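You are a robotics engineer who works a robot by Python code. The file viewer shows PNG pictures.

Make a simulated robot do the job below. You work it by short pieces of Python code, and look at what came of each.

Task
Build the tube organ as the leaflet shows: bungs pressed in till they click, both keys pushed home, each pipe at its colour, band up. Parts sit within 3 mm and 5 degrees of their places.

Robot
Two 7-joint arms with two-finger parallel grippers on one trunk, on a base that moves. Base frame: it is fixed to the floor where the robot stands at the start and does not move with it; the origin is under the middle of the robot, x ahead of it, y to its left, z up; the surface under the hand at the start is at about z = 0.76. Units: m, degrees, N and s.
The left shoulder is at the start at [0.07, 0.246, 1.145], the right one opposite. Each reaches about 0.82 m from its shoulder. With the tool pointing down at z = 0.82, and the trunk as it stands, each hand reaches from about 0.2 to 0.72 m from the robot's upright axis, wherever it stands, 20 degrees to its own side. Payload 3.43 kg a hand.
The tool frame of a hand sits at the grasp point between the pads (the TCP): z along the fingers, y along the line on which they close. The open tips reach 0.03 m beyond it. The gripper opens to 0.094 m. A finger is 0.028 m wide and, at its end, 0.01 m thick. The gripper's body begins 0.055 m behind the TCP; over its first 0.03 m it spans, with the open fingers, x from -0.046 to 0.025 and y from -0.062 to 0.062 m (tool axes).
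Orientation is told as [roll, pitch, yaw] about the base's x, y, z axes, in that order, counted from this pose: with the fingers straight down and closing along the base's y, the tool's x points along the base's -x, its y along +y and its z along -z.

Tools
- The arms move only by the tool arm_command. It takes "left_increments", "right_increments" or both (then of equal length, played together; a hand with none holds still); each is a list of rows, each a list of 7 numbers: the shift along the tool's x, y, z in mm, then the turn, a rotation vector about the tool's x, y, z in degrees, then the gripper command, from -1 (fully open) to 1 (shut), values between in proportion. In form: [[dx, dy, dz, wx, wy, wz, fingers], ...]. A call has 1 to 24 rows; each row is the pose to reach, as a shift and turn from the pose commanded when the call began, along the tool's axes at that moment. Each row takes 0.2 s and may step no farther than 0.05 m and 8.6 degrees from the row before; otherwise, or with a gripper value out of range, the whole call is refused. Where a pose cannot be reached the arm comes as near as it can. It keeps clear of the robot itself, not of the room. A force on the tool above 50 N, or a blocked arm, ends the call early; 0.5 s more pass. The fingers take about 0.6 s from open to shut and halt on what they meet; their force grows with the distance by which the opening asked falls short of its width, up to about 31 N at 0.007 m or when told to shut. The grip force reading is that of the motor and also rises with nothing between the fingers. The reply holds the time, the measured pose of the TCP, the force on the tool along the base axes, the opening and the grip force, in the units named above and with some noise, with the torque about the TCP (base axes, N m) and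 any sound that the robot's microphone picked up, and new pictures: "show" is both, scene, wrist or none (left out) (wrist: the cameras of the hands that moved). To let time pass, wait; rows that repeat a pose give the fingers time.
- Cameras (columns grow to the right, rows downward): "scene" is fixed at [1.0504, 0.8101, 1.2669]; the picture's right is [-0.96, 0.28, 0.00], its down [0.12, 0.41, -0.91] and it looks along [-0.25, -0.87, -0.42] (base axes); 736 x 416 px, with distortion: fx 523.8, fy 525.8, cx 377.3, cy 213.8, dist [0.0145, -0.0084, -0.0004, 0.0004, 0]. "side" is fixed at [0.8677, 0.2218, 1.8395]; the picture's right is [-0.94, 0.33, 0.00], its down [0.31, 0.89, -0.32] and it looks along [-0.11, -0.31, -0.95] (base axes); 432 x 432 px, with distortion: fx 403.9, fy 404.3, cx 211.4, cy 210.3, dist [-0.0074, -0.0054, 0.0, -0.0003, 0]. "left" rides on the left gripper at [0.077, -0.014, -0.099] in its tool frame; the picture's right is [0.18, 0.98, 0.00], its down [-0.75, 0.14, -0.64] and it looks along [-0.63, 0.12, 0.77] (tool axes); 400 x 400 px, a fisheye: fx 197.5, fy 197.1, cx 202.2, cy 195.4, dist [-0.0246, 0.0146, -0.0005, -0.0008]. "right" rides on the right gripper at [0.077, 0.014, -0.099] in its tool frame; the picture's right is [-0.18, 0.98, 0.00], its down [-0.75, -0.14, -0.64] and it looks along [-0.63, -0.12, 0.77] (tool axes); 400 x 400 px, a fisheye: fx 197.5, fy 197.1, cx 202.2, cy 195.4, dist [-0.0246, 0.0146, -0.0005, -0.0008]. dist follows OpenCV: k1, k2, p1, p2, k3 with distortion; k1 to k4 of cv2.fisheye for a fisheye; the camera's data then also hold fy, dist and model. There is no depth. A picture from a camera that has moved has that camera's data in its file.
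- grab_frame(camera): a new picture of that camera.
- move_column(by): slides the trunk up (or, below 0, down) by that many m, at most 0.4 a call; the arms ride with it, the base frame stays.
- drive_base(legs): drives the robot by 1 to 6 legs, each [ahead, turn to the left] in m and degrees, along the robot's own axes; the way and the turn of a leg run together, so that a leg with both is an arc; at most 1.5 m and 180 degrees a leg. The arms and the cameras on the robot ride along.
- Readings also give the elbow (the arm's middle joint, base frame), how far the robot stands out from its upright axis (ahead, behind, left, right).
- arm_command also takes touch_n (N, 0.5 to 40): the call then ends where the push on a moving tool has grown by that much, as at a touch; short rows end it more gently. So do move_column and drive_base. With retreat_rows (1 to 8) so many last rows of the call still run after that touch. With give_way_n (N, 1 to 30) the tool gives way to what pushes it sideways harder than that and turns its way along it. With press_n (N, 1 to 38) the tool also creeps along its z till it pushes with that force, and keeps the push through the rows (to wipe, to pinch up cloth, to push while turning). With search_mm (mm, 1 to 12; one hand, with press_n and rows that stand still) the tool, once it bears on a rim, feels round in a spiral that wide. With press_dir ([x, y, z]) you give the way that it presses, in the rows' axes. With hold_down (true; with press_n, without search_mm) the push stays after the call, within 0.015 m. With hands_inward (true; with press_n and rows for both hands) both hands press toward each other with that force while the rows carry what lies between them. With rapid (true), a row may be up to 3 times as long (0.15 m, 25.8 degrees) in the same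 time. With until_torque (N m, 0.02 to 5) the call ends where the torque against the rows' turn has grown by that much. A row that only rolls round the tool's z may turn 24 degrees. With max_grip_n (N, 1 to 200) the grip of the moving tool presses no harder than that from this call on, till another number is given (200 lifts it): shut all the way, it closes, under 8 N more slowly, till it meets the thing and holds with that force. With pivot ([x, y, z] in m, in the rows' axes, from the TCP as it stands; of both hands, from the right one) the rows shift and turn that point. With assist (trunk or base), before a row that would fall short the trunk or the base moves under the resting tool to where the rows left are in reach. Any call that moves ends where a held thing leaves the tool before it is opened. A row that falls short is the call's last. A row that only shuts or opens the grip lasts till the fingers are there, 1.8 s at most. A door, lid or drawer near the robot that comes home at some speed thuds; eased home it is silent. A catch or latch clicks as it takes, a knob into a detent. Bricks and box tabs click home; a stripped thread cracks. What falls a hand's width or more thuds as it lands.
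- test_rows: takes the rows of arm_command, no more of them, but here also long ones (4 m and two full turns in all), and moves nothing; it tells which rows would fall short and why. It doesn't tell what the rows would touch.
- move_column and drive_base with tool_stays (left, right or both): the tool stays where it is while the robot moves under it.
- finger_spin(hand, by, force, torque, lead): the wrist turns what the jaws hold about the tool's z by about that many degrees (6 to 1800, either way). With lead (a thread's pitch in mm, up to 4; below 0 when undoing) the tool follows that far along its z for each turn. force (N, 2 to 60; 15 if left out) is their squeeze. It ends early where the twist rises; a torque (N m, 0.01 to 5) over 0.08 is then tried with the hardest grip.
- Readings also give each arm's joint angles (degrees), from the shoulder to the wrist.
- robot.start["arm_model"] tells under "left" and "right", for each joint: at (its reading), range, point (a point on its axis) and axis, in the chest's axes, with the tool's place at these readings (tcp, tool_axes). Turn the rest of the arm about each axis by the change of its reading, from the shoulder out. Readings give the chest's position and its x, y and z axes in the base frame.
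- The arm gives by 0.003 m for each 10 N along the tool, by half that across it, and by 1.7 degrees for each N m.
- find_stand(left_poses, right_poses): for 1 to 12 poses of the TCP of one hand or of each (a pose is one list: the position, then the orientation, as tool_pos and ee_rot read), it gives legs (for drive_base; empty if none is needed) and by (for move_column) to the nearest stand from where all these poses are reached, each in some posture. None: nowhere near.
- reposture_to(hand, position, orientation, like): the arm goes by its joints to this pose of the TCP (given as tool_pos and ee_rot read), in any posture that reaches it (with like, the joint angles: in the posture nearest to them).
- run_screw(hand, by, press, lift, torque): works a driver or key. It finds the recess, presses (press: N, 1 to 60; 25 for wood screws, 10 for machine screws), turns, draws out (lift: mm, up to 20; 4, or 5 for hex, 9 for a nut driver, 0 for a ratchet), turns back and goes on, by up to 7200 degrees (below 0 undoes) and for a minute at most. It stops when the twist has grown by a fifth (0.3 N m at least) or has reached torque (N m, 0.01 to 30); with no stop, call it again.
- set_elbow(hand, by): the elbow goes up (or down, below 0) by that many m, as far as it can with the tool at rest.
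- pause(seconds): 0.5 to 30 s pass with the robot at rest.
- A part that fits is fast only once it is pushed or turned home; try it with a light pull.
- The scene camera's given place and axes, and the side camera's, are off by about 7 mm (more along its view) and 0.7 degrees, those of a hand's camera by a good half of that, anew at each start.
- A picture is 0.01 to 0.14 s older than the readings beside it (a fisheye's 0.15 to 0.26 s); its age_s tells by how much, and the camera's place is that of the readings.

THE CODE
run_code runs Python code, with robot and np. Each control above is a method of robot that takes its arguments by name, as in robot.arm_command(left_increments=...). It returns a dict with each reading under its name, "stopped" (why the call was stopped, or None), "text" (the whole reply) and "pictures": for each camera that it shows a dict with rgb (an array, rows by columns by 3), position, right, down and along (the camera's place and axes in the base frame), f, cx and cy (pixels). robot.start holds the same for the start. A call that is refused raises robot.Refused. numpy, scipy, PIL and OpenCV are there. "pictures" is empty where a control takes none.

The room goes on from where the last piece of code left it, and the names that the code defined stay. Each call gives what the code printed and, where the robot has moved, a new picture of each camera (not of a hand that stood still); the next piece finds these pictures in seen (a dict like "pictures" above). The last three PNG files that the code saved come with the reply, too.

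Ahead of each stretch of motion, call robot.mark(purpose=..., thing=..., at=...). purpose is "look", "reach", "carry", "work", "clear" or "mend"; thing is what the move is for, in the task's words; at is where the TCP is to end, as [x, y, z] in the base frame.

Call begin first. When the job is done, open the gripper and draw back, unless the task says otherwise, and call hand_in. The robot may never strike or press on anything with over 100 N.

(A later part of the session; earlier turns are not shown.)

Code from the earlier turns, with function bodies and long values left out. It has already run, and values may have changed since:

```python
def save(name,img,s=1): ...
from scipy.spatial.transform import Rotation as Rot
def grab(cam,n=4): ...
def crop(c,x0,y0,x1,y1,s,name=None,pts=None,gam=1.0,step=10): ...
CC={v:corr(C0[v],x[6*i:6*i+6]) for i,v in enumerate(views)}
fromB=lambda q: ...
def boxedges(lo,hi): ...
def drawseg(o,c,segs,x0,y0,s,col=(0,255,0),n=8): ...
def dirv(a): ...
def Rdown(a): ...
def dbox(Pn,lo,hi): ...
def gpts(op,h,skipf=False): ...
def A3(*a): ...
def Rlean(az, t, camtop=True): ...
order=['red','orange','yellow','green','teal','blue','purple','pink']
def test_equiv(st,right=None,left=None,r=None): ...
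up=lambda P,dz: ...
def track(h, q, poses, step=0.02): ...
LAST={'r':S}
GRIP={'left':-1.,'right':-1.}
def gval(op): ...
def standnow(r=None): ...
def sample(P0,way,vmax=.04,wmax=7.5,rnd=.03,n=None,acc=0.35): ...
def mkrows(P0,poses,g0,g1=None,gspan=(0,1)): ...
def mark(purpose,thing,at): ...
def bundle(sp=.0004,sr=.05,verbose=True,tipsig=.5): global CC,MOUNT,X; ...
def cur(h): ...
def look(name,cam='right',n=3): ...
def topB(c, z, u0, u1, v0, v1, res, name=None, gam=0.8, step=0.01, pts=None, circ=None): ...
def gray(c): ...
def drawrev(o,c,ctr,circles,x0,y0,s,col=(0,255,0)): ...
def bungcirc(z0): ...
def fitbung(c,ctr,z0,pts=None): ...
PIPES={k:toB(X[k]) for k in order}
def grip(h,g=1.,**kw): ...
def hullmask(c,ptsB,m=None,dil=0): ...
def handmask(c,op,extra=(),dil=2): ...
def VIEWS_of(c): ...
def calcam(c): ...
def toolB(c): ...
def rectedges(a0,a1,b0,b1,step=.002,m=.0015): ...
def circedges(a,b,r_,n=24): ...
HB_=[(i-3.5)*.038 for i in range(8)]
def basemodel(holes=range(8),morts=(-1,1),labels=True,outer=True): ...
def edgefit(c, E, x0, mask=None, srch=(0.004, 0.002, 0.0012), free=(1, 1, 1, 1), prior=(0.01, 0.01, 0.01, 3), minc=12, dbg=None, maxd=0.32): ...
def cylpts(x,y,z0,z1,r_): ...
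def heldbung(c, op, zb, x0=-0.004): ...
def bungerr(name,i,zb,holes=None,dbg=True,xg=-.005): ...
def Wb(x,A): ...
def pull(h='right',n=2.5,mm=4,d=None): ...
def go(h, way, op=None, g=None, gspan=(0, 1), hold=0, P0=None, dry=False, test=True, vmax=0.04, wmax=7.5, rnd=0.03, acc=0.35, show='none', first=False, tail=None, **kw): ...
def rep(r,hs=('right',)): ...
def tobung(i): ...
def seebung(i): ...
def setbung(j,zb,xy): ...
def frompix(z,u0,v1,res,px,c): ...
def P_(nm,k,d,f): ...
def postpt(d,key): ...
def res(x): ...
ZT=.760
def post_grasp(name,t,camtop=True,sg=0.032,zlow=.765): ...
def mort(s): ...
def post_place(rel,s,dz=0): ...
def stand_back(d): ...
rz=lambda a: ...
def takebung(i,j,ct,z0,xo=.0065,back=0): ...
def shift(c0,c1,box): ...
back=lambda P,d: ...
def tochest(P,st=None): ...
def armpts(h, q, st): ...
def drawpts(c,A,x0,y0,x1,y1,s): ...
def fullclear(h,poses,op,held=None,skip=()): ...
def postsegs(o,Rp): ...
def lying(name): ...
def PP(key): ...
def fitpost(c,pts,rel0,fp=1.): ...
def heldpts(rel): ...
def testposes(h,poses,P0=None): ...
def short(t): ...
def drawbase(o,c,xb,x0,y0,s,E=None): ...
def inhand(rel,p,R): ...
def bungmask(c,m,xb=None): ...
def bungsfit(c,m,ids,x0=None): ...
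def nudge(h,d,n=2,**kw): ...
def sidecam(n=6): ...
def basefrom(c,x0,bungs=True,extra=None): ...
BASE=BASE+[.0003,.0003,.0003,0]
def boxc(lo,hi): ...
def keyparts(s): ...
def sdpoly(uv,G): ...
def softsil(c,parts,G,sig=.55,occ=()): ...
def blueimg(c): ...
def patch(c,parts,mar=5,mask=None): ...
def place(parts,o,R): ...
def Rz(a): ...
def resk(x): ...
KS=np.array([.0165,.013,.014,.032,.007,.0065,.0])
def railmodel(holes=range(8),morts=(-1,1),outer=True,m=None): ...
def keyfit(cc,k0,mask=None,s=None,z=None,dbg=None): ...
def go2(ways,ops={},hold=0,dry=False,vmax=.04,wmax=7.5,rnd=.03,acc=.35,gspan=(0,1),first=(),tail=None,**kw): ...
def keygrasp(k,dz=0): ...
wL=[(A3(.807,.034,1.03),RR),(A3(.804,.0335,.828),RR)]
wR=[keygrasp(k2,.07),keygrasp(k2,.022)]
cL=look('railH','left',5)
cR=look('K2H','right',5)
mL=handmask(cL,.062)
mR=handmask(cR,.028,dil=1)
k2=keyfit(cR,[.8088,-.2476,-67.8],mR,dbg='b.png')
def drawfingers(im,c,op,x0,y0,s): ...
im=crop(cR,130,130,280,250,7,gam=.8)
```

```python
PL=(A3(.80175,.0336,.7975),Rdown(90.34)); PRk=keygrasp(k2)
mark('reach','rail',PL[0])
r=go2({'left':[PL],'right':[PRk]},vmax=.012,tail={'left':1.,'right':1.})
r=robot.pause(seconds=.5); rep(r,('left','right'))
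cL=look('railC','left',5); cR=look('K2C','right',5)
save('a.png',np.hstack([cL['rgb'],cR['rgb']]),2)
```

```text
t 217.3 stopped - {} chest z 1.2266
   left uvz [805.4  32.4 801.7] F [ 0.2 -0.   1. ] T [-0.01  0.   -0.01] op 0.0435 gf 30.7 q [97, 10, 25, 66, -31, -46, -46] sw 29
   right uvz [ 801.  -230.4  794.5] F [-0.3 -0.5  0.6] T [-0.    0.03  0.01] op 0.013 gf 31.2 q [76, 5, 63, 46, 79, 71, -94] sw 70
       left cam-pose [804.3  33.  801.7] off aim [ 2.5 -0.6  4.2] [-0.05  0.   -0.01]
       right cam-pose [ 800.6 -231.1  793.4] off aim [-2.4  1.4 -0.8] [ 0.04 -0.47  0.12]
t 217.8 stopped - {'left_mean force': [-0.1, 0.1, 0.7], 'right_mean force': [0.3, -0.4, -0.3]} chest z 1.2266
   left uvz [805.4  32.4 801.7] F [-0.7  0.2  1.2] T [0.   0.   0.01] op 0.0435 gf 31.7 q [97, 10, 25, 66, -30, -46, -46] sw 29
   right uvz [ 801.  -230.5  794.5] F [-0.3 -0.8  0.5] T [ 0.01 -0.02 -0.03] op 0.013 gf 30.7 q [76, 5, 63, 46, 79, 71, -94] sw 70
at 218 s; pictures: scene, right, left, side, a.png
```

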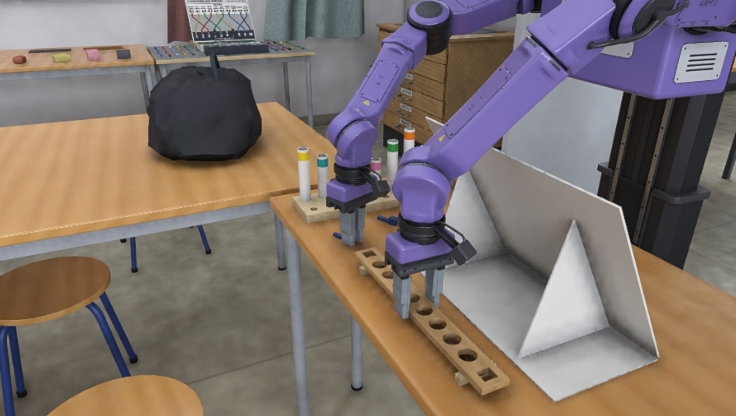

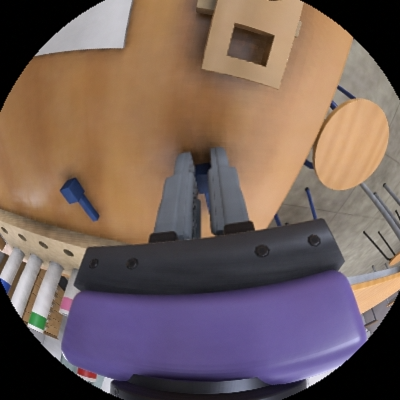

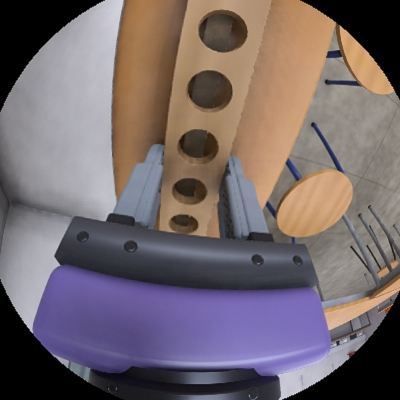

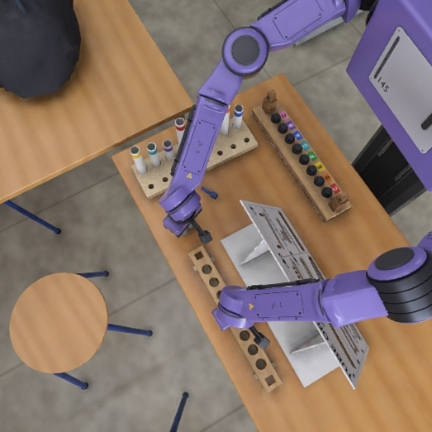

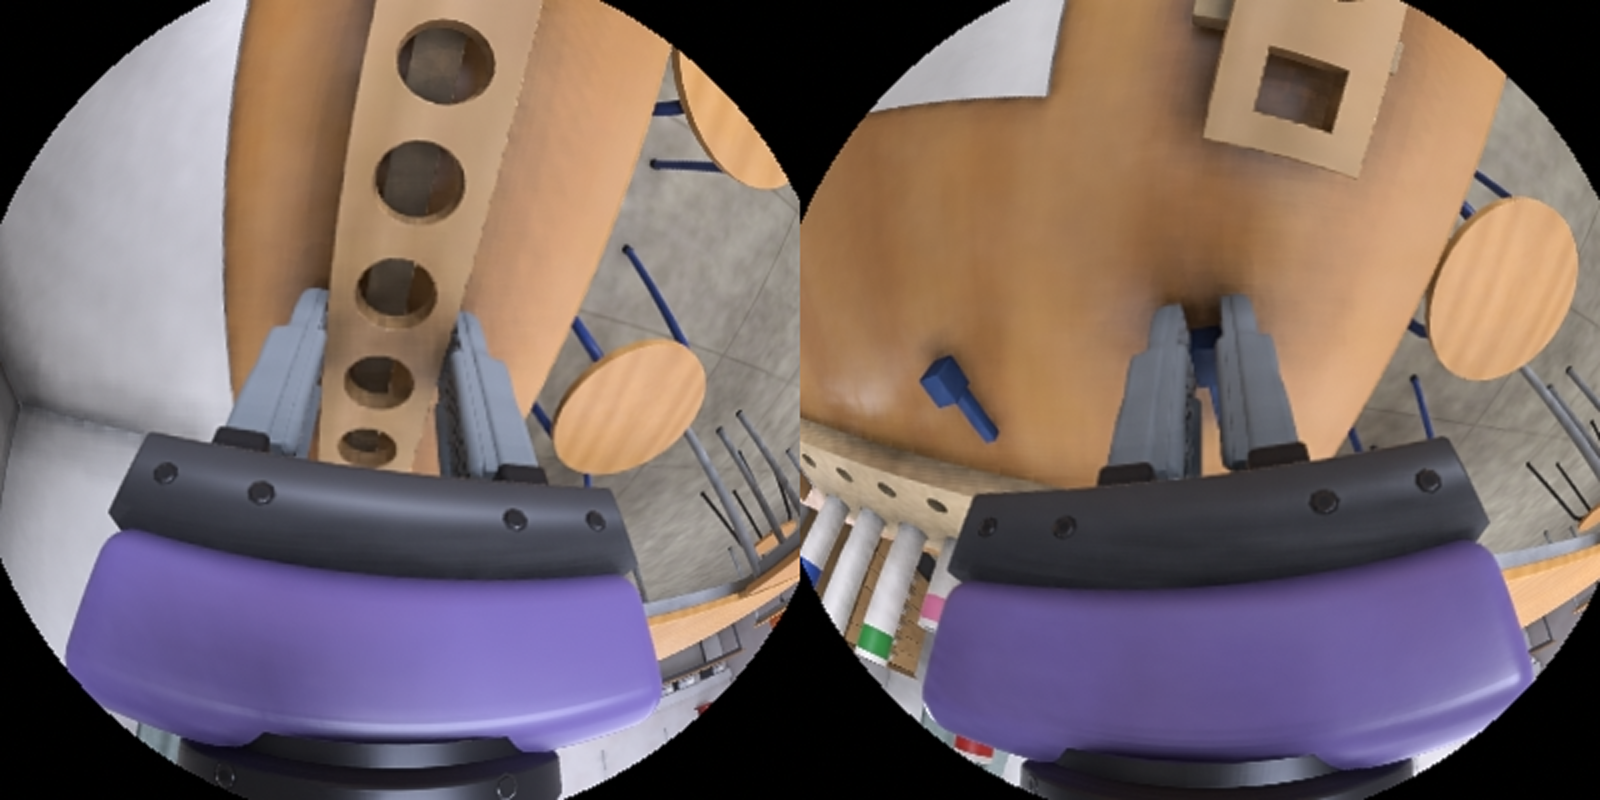

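```python
mL=handmask(cL,.0435)
xr,q,_=edgefit(cL,railmodel(),np.array([.8043,.0335,.782,.35]),mL,srch=(.004,.002,.0015),free=(1,1,1,1),prior=(.02,.02,.02,5),minc=8,dbg=('a.png',130,0,290,240,4)); print((xr*[1000,1000,1000,1]).round(2),q)
pL,RL=toolB(cL); print('tool L',pL*1000, Rot.from_matrix(RL@Rdown(90).T).as_rotvec(degrees=True))
RAILH=(RL.T@(xr[:3]-pL),RL.T@Rz(xr[3])); print('rail in hand',RAILH[0]*1000)
k1=keyfit(cR,[.692,-.282,-64.]); print('K1',k1*[1000,1000,1]); pR,RRk=toolB(cR); print(pR*1000)
xe,q,_=edgefit(cR,np.array(rectedges(-.0105,.0105,-.175-.0097,-.175+.0097,.001)+rectedges(-.0218,.0218,-.195,.195,.002)),np.array([.807,.033,.782,.35]),None,srch=(.004,.002,.0015),free=(1,1,1,1),prior=(.02,.02,.02,5),minc=8); print(xe,q, Wb(xe,np.array([0,-.175])))
def drawkey(im,c,o,Rk,x0,y0,s,col=(0,255,0)):
    for P in keyparts(KS): drawseg(im,c,[(fromB(o+Rk@p),fromB(o+Rk@q)) for p,q in boxedges(P.min(0),P.max(0))],x0,y0,s,col,n=4)
hd=np.degrees(np.arctan2(-RRk[1,0],-RRk[0,0])); print(hd)
im=crop(cR,170,135,240,225,11,gam=.6); im2=im.copy()
ok=A3(pR[0],pR[1],ZT)+dirv(hd)*.018; drawkey(im2,cR,ok,Rz(hd),170,135,11); save('b.png',np.hstack([im,im2]))
```

```text
[804.87  34.47 782.91   0.3 ] (186, 0.34)
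tool L [804.376  32.979 801.663] [-0.055  0.048  0.33 ]
rail in hand [ 1.503  0.516 18.753]
K1 [ 690.612 -281.08   -63.875]
[ 800.577 -231.15   793.364]
[0.805 0.033 0.781 0.534] (139, 0.24) [ 0.806 -0.142  0.781]
-67.26528425447832
at 218 s; pictures: a.png, b.png
```

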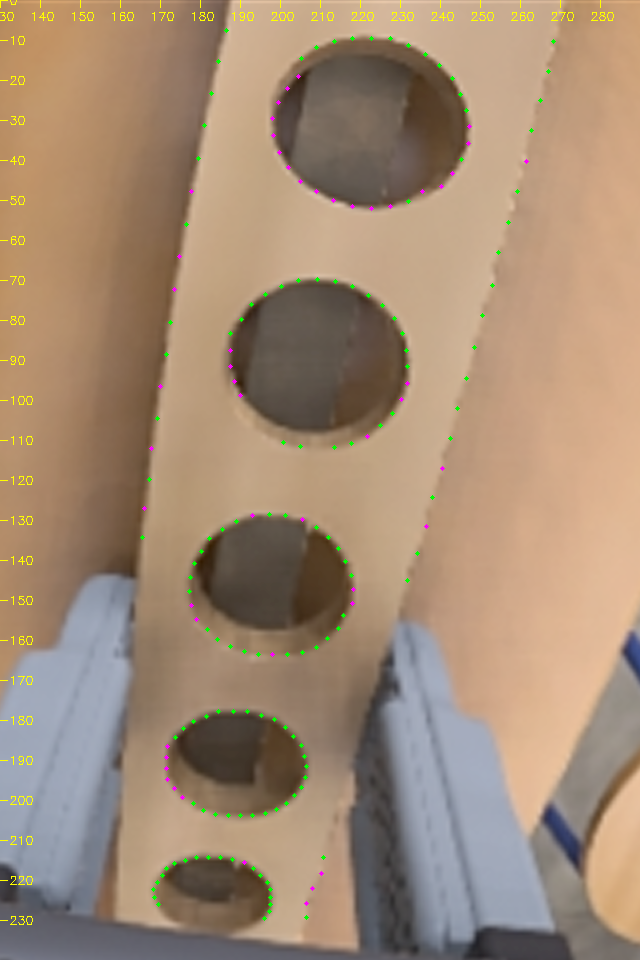

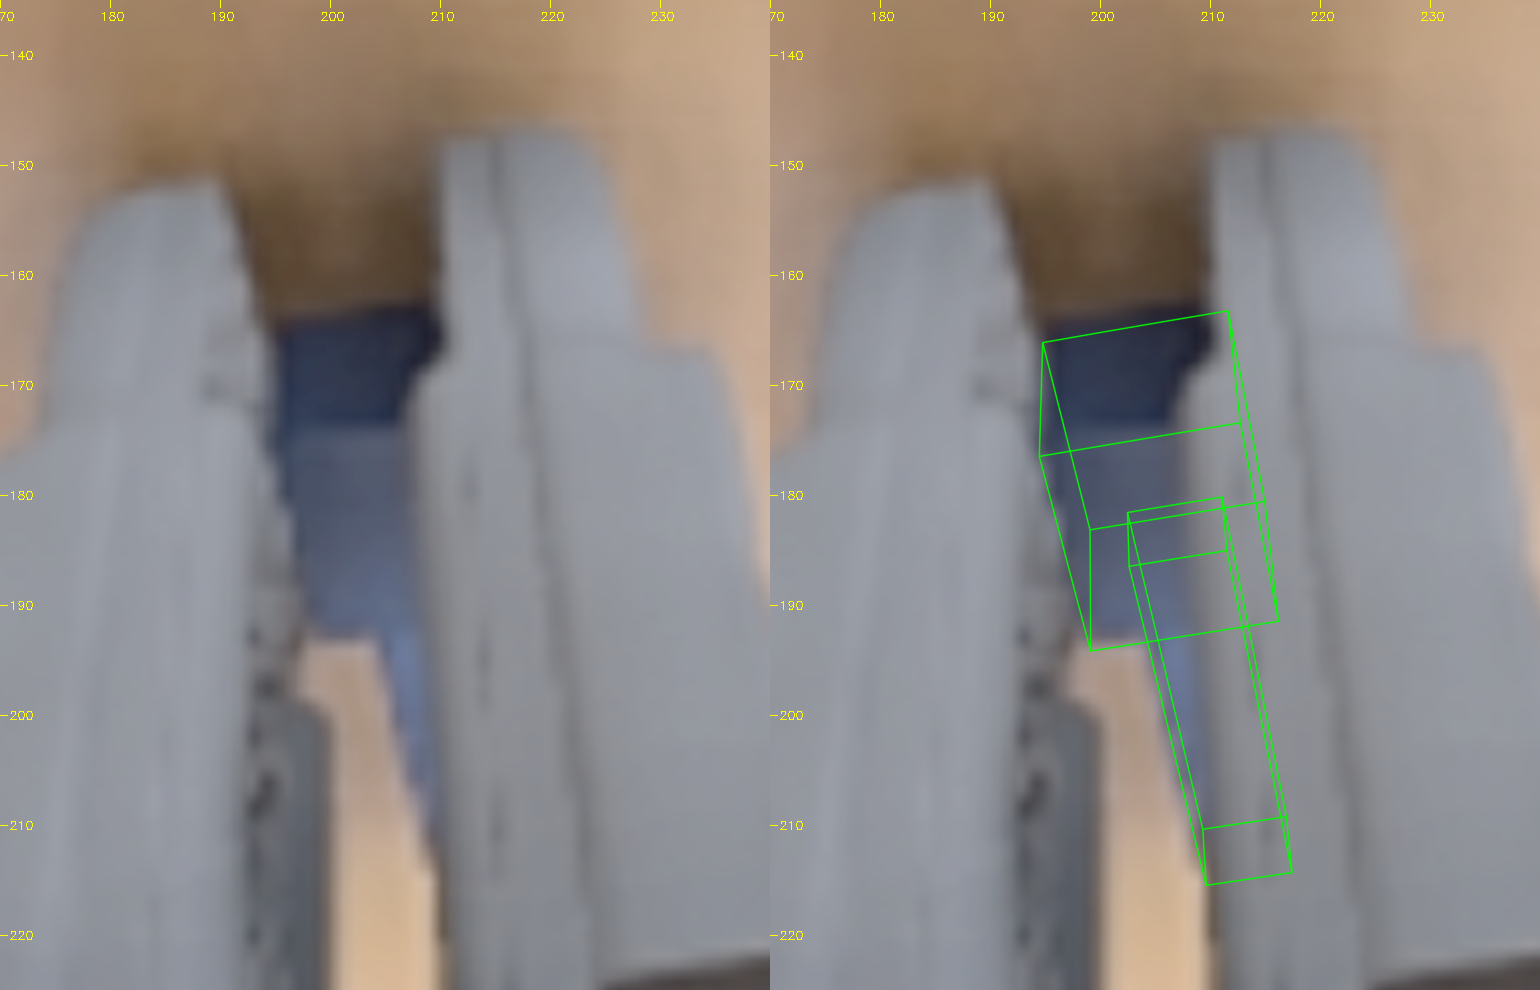

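```python
KEYH=(A3(-.0173,-.0003,.0334),)   # key origin in the right tool frame
RAILP=np.vstack([np.linspace(a,b,15) for a,b in boxedges((-.022,-.196,-.010),(.022,.196,0))])@RAILH[1].T+RAILH[0]
KEYP=np.vstack(keyparts(KS))@np.diag([-1,1,-1])+KEYH[0]
pL,RL=cur('left'); pR,RRk=cur('right'); rl=LAST['r']
for d in (.13,.14,.15):
    st=stand_back(d); sh=st[0]-standnow()[0]
    L=[(pL+[0,0,.29]+sh,RL),(A3(.55,-.08,1.06),RL),(A3(.43,-.24,.93),Rdown(89.6)),(A3(.414,-.256,.895),Rdown(89.6)),(A3(.414,-.256,.862),Rdown(89.6))]
    Rr=[(A3(.79,-.29,.89)+sh,Rdown(140)),(A3(.55,-.30,.90),Rdown(160)),(A3(.43,-.36,.93),Rdown(175)),(A3(.39,-.495,.91),Rdown(180)),(A3(.35,-.431,.877),Rdown(180)),(A3(.386,-.431,.877),Rdown(180))]
    print(d,st[0].round(3)); print('  L',test_equiv(st,left=L,r=rl)); print('  R',test_equiv(st,right=Rr,r=rl))
```

```text
0.13 [ 0.091 -0.113  1.227]
  L every row is in reach
  R every row is in reach
0.14 [ 0.081 -0.113  1.227]
  L every row is in reach
  R every row is in reach
0.15 [ 0.072 -0.112  1.227]
  L every row is in reach
  R every row is in reach
at 218 s; pictures: scene, side
```

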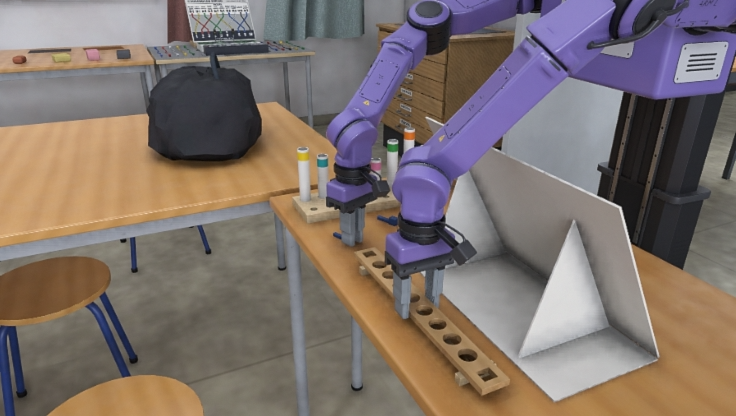

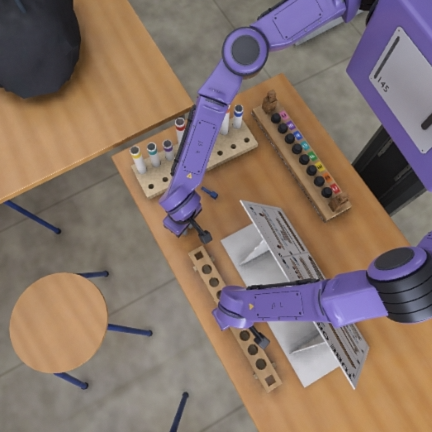

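```python
for d in (.13,.14,.15):
    st=stand_back(d); sh=st[0]-standnow()[0]; print('== d',d)
    pre=[(A3(.79,-.29,.89)+sh,Rdown(140)),(A3(.43,-.36,.93),Rdown(175)),(A3(.386,-.431,.877),Rdown(180)),(A3(.386,-.42,.94),Rdown(180))]
    K=[(A3(.6,-.3,.9),Rdown(130)),keygrasp(k1,.03),keygrasp(k1),keygrasp(k1,.1),(A3(.45,-.22,.93),Rdown(160)),(A3(.35,-.10,.92),Rdown(180)),(A3(.35,-.08,.877),Rdown(180)),(A3(.386,-.08,.877),Rdown(180))]
    print('  K1',test_equiv(st,right=pre+K,r=rl))
    for nm,t in (('yellow',35),('teal',35),('purple',35),('pink',35),('blue',35),('red',35)):
        j=7-order.index(nm) if order[0]=='red' else order.index(nm)
        p=PIPES[nm]; hj=Wb(BASE,np.array([0,HB_[j]])); L_=p[2]-.765
        pk=(p+[-.01,0,-.005],Rlean(0,t)); pl=(A3(hj[0],hj[1]-.01,.792+L_),Rlean(90,t))
        print('  ',nm,j,short(test_equiv(st,right=[pre[0],(A3(.6,-.4,1.0),Rlean(0,t)),up(pk,.05),pk,up(pk,.12),up(pl,.08),pl],r=rl)))
print(order)
```

```text
== d 0.13
  K1 every row is in reach
   yellow 5 every row is in reach
   teal 3 every row is in reach
   purple 1 every row is in reach
   pink 0 every row is in reach
   blue 2 every row is in reach
   red 7 every row is in reach
== d 0.14
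  K1 every row is in reach
   yellow 5 every row is in reach
   teal 3 every row is in reach
   purple 1 every row is in reach
   pink 0 every row is in reach
   blue 2 every row is in reach
   red 7 every row is in reach
== d 0.15
  K1 every row is in reach
   yellow 5 every row is in reach
   teal 3 every row is in reach
   purple 1 every row is in reach
   pink 0 every row is in reach
   blue 2 every row is in reach
   red 7 every row is in reach
['red', 'orange', 'yellow', 'green', 'teal', 'blue', 'purple', 'pink']
at 218 s; pictures: scene, side
```

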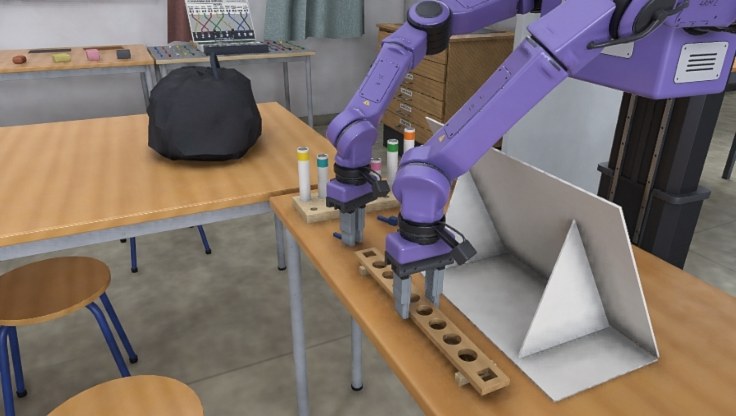

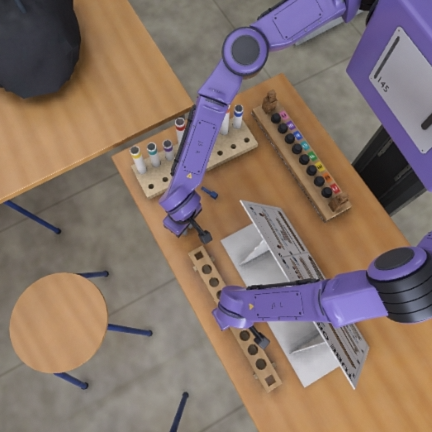

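```python
def run2(PS,P0,ops={},gspan=(0,1),hold=0,dry=False,**kw):
    n=max(len(p) for p in PS.values()); kws={}; g1={}
    for h,ps in PS.items():
        ps=list(ps)+[ps[-1]]*(n-len(ps)); g1[h]=gval(ops[h]) if h in ops else GRIP[h]
        rows=mkrows(P0[h],ps,GRIP[h],g1[h],gspan); kws[h+'_increments']=rows+[rows[-1]]*hold
    t=robot.test_rows(**kws)['text']
    if dry: print(n+hold,'rows',t); return
    if 'every row' not in t: raise ValueError(t)
    r=robot.arm_command(show='none',**kws,**kw); GRIP.update(g1); rep(r,tuple(PS))
    for h,ps in PS.items():
        p,R=cur(h); print('      ',h,'cam-pose',(p*1000).round(1),'off aim',((p-ps[-1][0])*1000).round(1),Rot.from_matrix(R@ps[-1][1].T).as_rotvec(degrees=True).round(2))
    return r
from scipy.spatial import cKDTree
def rail_vs_right(PS):
    n=max(len(p) for p in PS.values()); pad=lambda ps:list(ps)+[ps[-1]]*(n-len(ps)); st=standnow()
    Q=track('right',LAST['r']['right_joint angles'],[tochest(P,st) for P in pad(PS['right'])]); out=[]
    for (pl,Rl),(pr,Rr),q in zip(pad(PS['left']),pad(PS['right']),Q):
        A=np.vstack([gpts(.013,'right')@Rr.T+pr,KEYP@Rr.T+pr,armpts('right',q[:7],st).reshape(-1,3)])
        loc=((A-pl)@Rl-RAILH[0])@RAILH[1]; out.append(round(dbox(loc,(-.022,-.196,-.010),(.022,.196,0)).min()*1000))
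    return out
P0={h:cur(h) for h in ('left','right')}
psR=sample(P0['right'],[(P0['right'][0]+[-.003,-.01,.045],P0['right'][1]),(A3(.785,-.295,.90),Rdown(140))],.035,7.5,.02)
psL=[P0['left']]*2+sample(P0['left'],[(P0['left'][0]+[.002,0,.2],P0['left'][1]),(A3(.80,.033,1.095),P0['left'][1])],.035,7.5,.05,acc=.25)
PS={'left':psL,'right':psR}; print(len(psL),len(psR),rail_vs_right(PS))
fullclear('left',psL,.0435,held=RAILP); fullclear('right',psR,.013,held=KEYP)
mark('carry','rail',psL[-1][0])
r=run2(PS,P0)
```

```text
14 7 [53, 61, 78, 91, 102, 106, 100, 85, 78, 72, 71, 71, 76, 79]
{'arm': {'leaf': (39, 1)}, 'hand': {'table': (12, 0)}, 'held': {'table': (13, 0)}} end q [136.  18.  28.  84. -15. -76. -37.] sw [29. 29. 30. 31. 32.] err 0.0
{'arm': {}, 'hand': {'table': (14, 0)}, 'held': {'table': (11, 0)}} end q [  93.   24.   61.   74.   80.   76. -118.] sw [70. 68. 67.] err 0.0
t 221.2 stopped - {} chest z 1.2284
   left uvz [ 799.6   33.8 1093.7] F [ 0.5  0.1 -1.9] T [ 0.02 -0.02  0.02] op 0.0435 gf 31.2 q [136, 19, 29, 85, -16, -76, -37] sw 33
   right uvz [ 786.7 -292.4  902.3] F [-0.1  0.1  0.7] T [ 0.01 -0.03  0.04] op 0.013 gf 30.8 q [93, 23, 61, 73, 80, 77, -118] sw 66
       left cam-pose [ 798.    35.7 1093.8] off aim [-2.   2.7 -1.2] [ 0.02 -0.13  0.03]
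       right cam-pose [ 786.1 -292.8  903.8] off aim [1.1 2.2 3.8] [-0.11  0.37 -0.09]
at 221 s; pictures: scene, right, left, side
```

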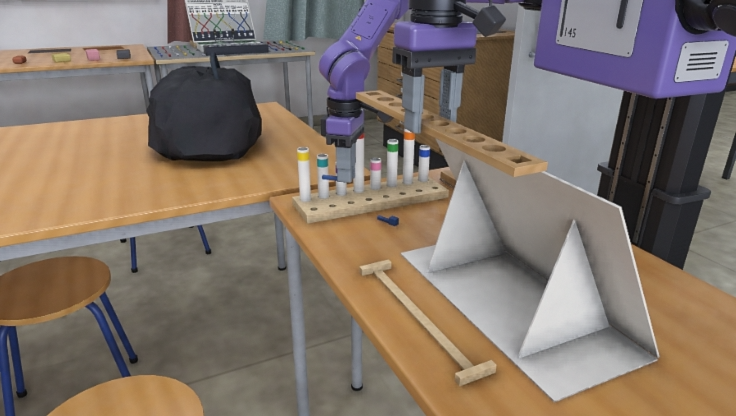

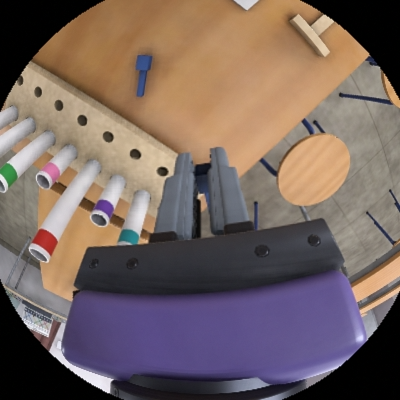

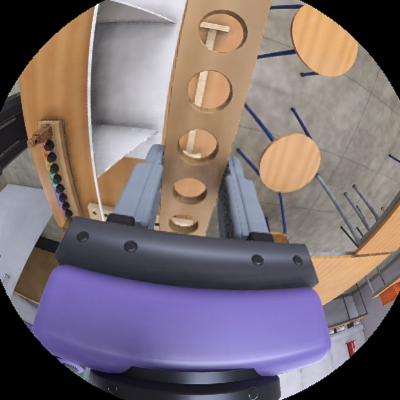

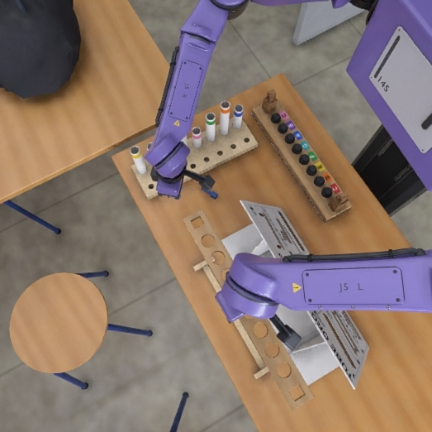

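```python
sc=dict(CC['scene'],rgb=grab('scene',8)['rgb']); pL,RL=cur('left'); pR,RRk=cur('right')
im=crop(sc,340,70,570,190,6,gam=.9)
o=pL+RL@RAILH[0]; Rr=RL@RAILH[1]
drawseg(im,sc,[(fromB(o+Rr@a),fromB(o+Rr@b)) for a,b in boxedges((-.022,-.196,-.010),(.022,.196,0))],340,70,6); save('a.png',im)
im=crop(sc,312,155,368,195,14,gam=.8); im2=im.copy(); drawkey(im2,sc,pR+RRk@KEYH[0],RRk@np.diag([-1,1,-1]),312,155,14); save('b.png',np.hstack([im,im2]))
cL=look('railUp','left',5)
xr2,q,_=edgefit(cL,railmodel(),np.r_[o,.3],handmask(cL,.0435),srch=(.002,.0015),free=(1,1,1,1),prior=(.02,.02,.02,5),minc=8); print(RL.T@(xr2[:3]-pL)*1000,xr2[3],q)
```

```text
[ 1.386  0.49  18.725] 0.27911402740772234 (178, 0.39)
at 221 s; pictures: a.png, b.png
```

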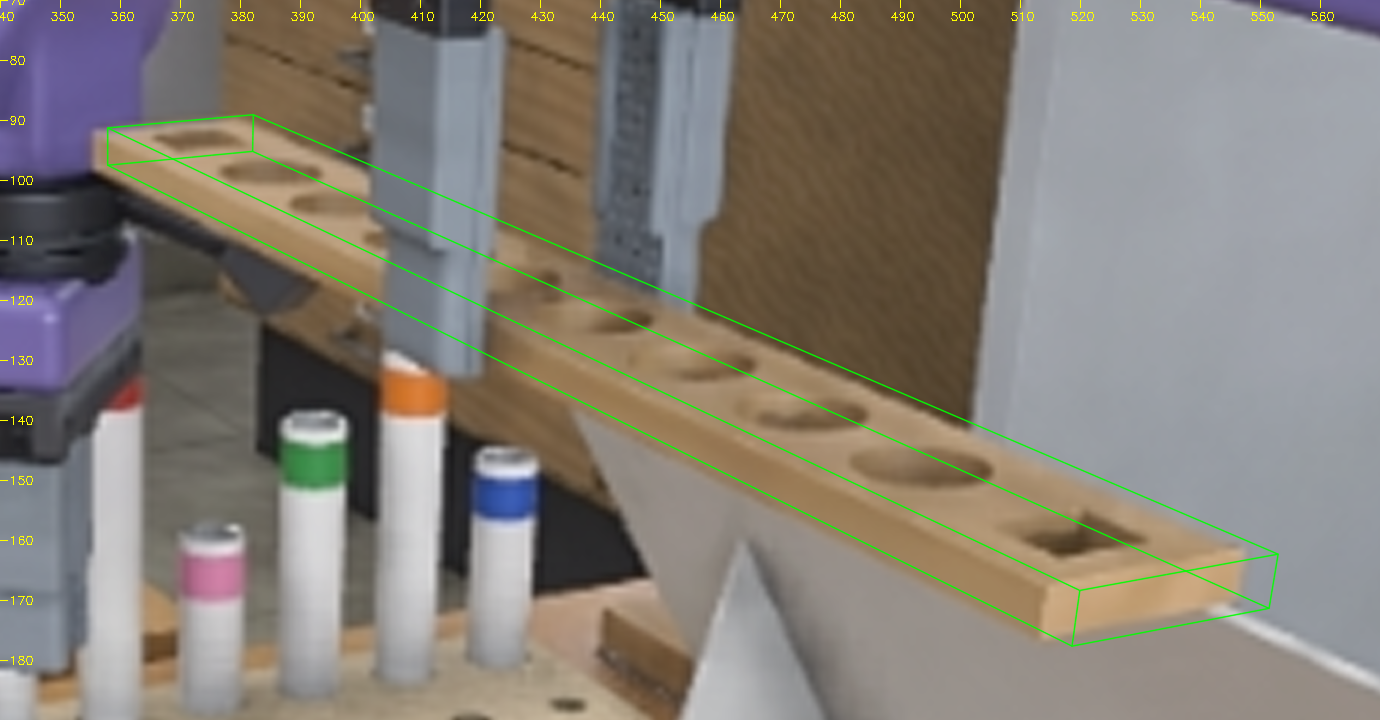

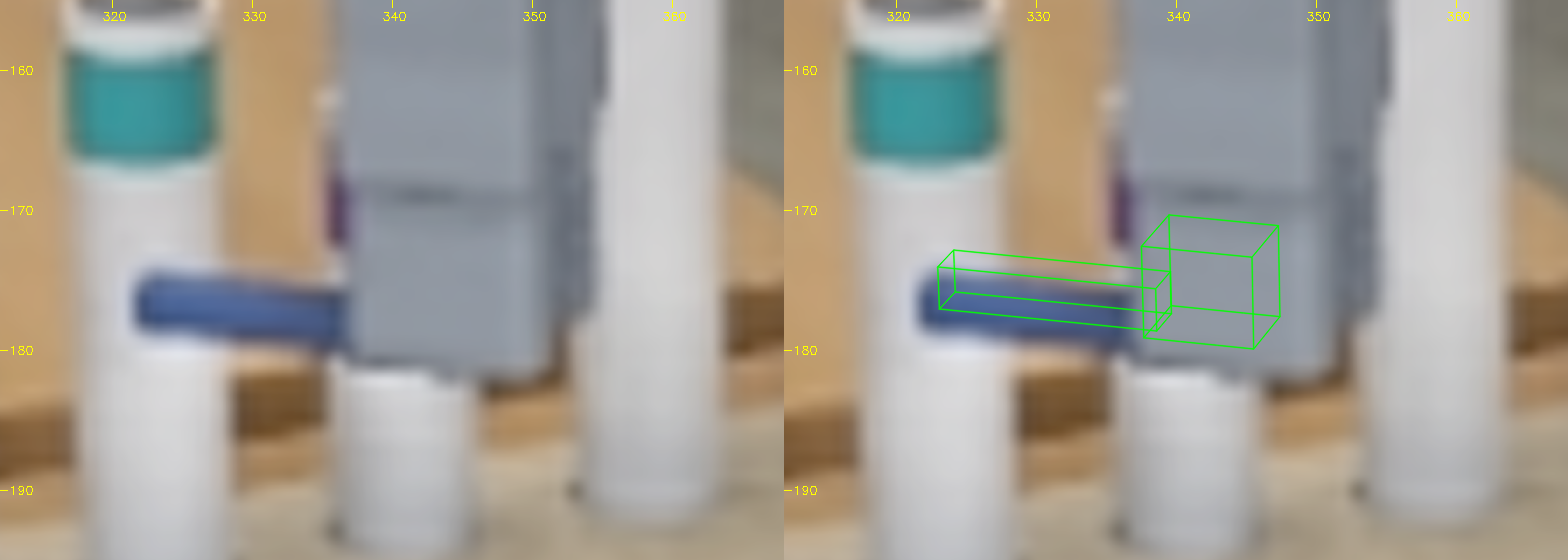

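```python
mark('carry','rail',(0.66,0.044,1.094))
r=robot.drive_base(legs=[[-0.14,0]]); rep(r,('left','right')); stN=standnow(); print(stN[0], r['robot x, y, heading'])
cR=look('back','right',5); save('a.png',cR['rgb'],2)
P0={h:cur(h) for h in ('left','right')}; print(P0['left'][0],P0['right'][0])
```

```text
t 222.9 stopped - {} chest z 1.2282
   left uvz [ 656.8   45.2 1094.7] F [ 0.1  0.8 -0.4] T [ 0.01 -0.04 -0.03] op 0.0435 gf 30.8 q [136, 19, 29, 85, -16, -75, -37] sw 33
   right uvz [ 644.7 -281.8  903.8] F [-0.7 -0.7  0.7] T [ 0.   -0.03  0.  ] op 0.013 gf 31.0 q [93, 23, 61, 73, 80, 77, -118] sw 66
[ 0.078 -0.113  1.228] [0.0973, -0.1004, 5.7]
[0.655 0.045 1.095] [ 0.645 -0.282  0.905]
at 223 s; pictures: scene, right, left, side, a.png
```

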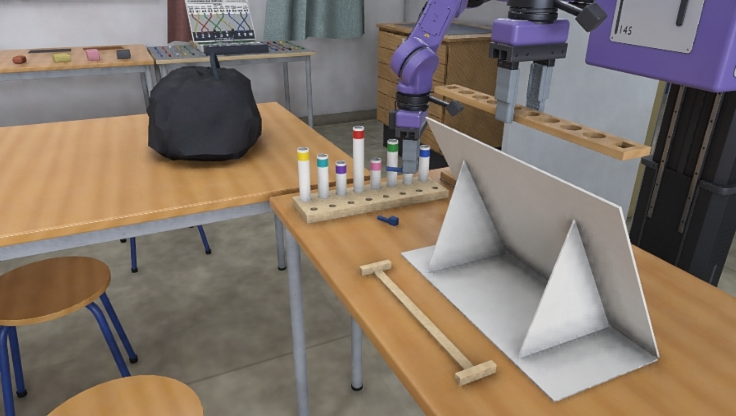

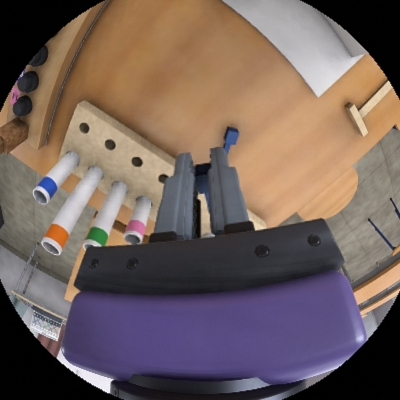

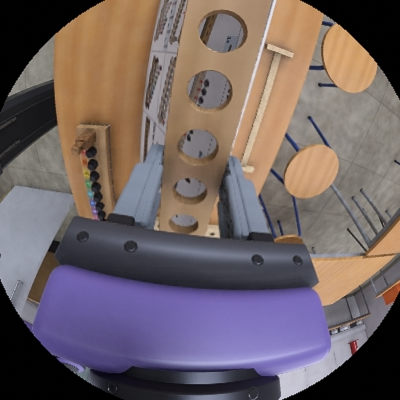

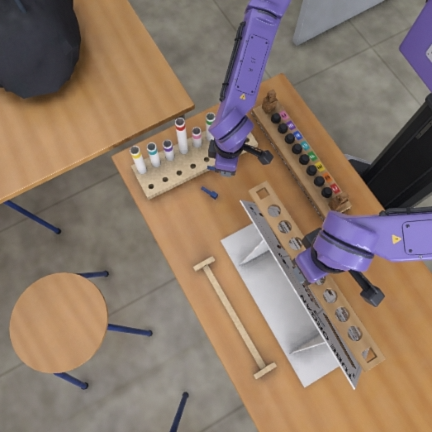

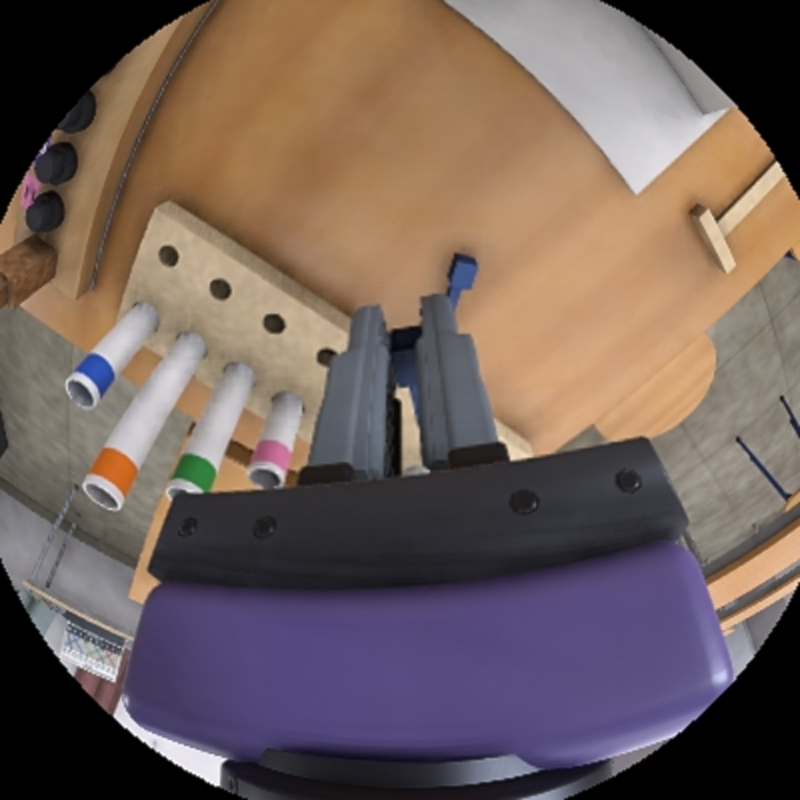

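```python
def railtool(u,v,ztop,yaw,roll=0):
    Rr=Rz(yaw)@Rot.from_euler('x',roll,degrees=True).as_matrix(); R=Rr@RAILH[1].T; return A3(u,v,ztop)-R@RAILH[0],R
WR=(A3(.40,-.492,.908),Rdown(180))
psR=sample(P0['right'],[(A3(.49,-.32,.935),Rdown(165)),(A3(.41,-.42,.94),Rdown(178)),WR],.04,7.5,.05)
HV=railtool(BASE[0],BASE[1],.922,BASE[3])
psL=[P0['left']]*3+sample(P0['left'],[(A3(.55,0.0,1.08),HV[1]),(A3(.43,-.2,.985),HV[1]),HV],.036,7.5,.07,acc=.25)
PS={'left':psL,'right':psR}; print(len(psL),len(psR),rail_vs_right(PS))
fullclear('left',psL,.0435,held=RAILP); fullclear('right',psR,.013,held=KEYP)
run2(PS,P0,dry=True,hold=2)
print(testposes('left',psL[3::2]+[HV,railtool(BASE[0],BASE[1],.838,BASE[3])]))
```

```text
19 11 [85, 95, 118, 136, 152, 168, 178, 188, 195, 189, 170, 138, 108, 78, 51, 28, 29, 26, 20]
{'arm': {}, 'hand': {}, 'held': {}} end q [125. -22.  49.  94. -32. -50.   9.] sw [33. 33. 30. 25. 21. 18. 29.] err 0.0
{'arm': {}, 'hand': {'post0': (27, 9)}, 'held': {'post0': (26, 8)}} end q [ 125.   93.   30.  129.   48.   86. -169.] sw [67. 68. 71. 82.] err 0.0
21 rows every row is in reach
every row is in reach
at 223 s; pictures: scene, side
```

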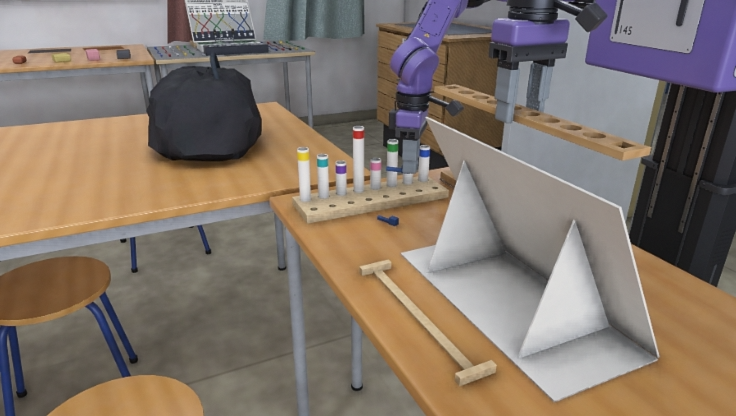

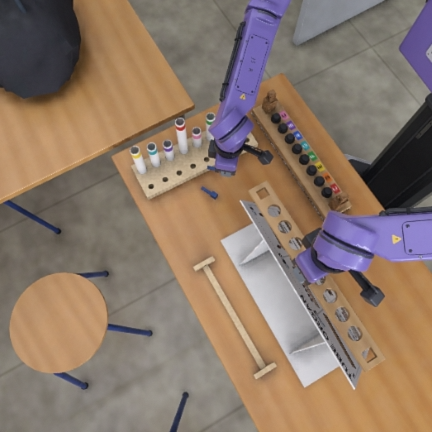

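```python
WR=(A3(.40,-.497,.912),Rdown(171))
psR=sample(P0['right'],[(A3(.49,-.32,.935),Rdown(160)),(A3(.41,-.42,.94),Rdown(169)),WR],.04,7.5,.05)
psL=[P0['left']]*3+sample(P0['left'],[(A3(.55,0.0,1.08),HV[1]),(A3(.43,-.18,.97),HV[1]),HV],.036,7.5,.07,acc=.25)
PS={'left':psL,'right':psR}; d=rail_vs_right(PS); print(len(psL),len(psR),d); assert min(d)>20
fullclear('left',psL,.0435,held=RAILP); fullclear('right',psR,.013,held=KEYP)
mark('carry','rail',HV[0])
r=run2(PS,P0,hold=2)
cL=look('railV','left',5); cR=look('railVR','right',5); cs=sidecam(8)
save('a.png',np.hstack([cL['rgb'],cR['rgb']]),2); crop(cs,230,50,400,260,5,'b.png',step=20);
```

```text
19 12 [84, 94, 113, 131, 141, 151, 158, 163, 168, 172, 167, 150, 123, 95, 68, 47, 41, 31, 23]
{'arm': {}, 'hand': {}, 'held': {}} end q [125. -22.  49.  94. -31. -50.   9.] sw [33. 33. 30. 25. 20. 18. 29.] err 0.0
{'arm': {}, 'hand': {'post0': (29, 9)}, 'held': {'post0': (28, 9)}} end q [ 124.   94.   32.  129.   47.   88. -162.] sw [67. 68. 70. 81.] err 0.0
t 227.8 stopped - {'left_mean force': [0.2, -0.7, -1.1], 'right_mean force': [0.1, -0.0, -0.2]} chest z 1.2287
   left uvz [ 416.4 -258.5  941.3] F [-0.6 -0.1 -1.8] T [0.   0.   0.02] op 0.0435 gf 31.2 q [112, -13, 58, 94, -49, -63, 23] sw 49
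   right uvz [ 403.7 -496.9  912.1] F [ 0.1 -0.5  0.3] T [-0.01  0.    0.02] op 0.013 gf 30.5 q [127, 94, 30, 129, 47, 88, -162] sw 85
       left cam-pose [ 415.1 -257.5  941. ] off aim [ 1.3 -0.1  0.3] [0.02 0.1  0.04]
       right cam-pose [ 404.  -498.   911.5] off aim [ 4.  -1.  -0.5] [-0.23  0.   -0.11]
at 228 s; pictures: scene, right, left, side, a.png, b.png
```

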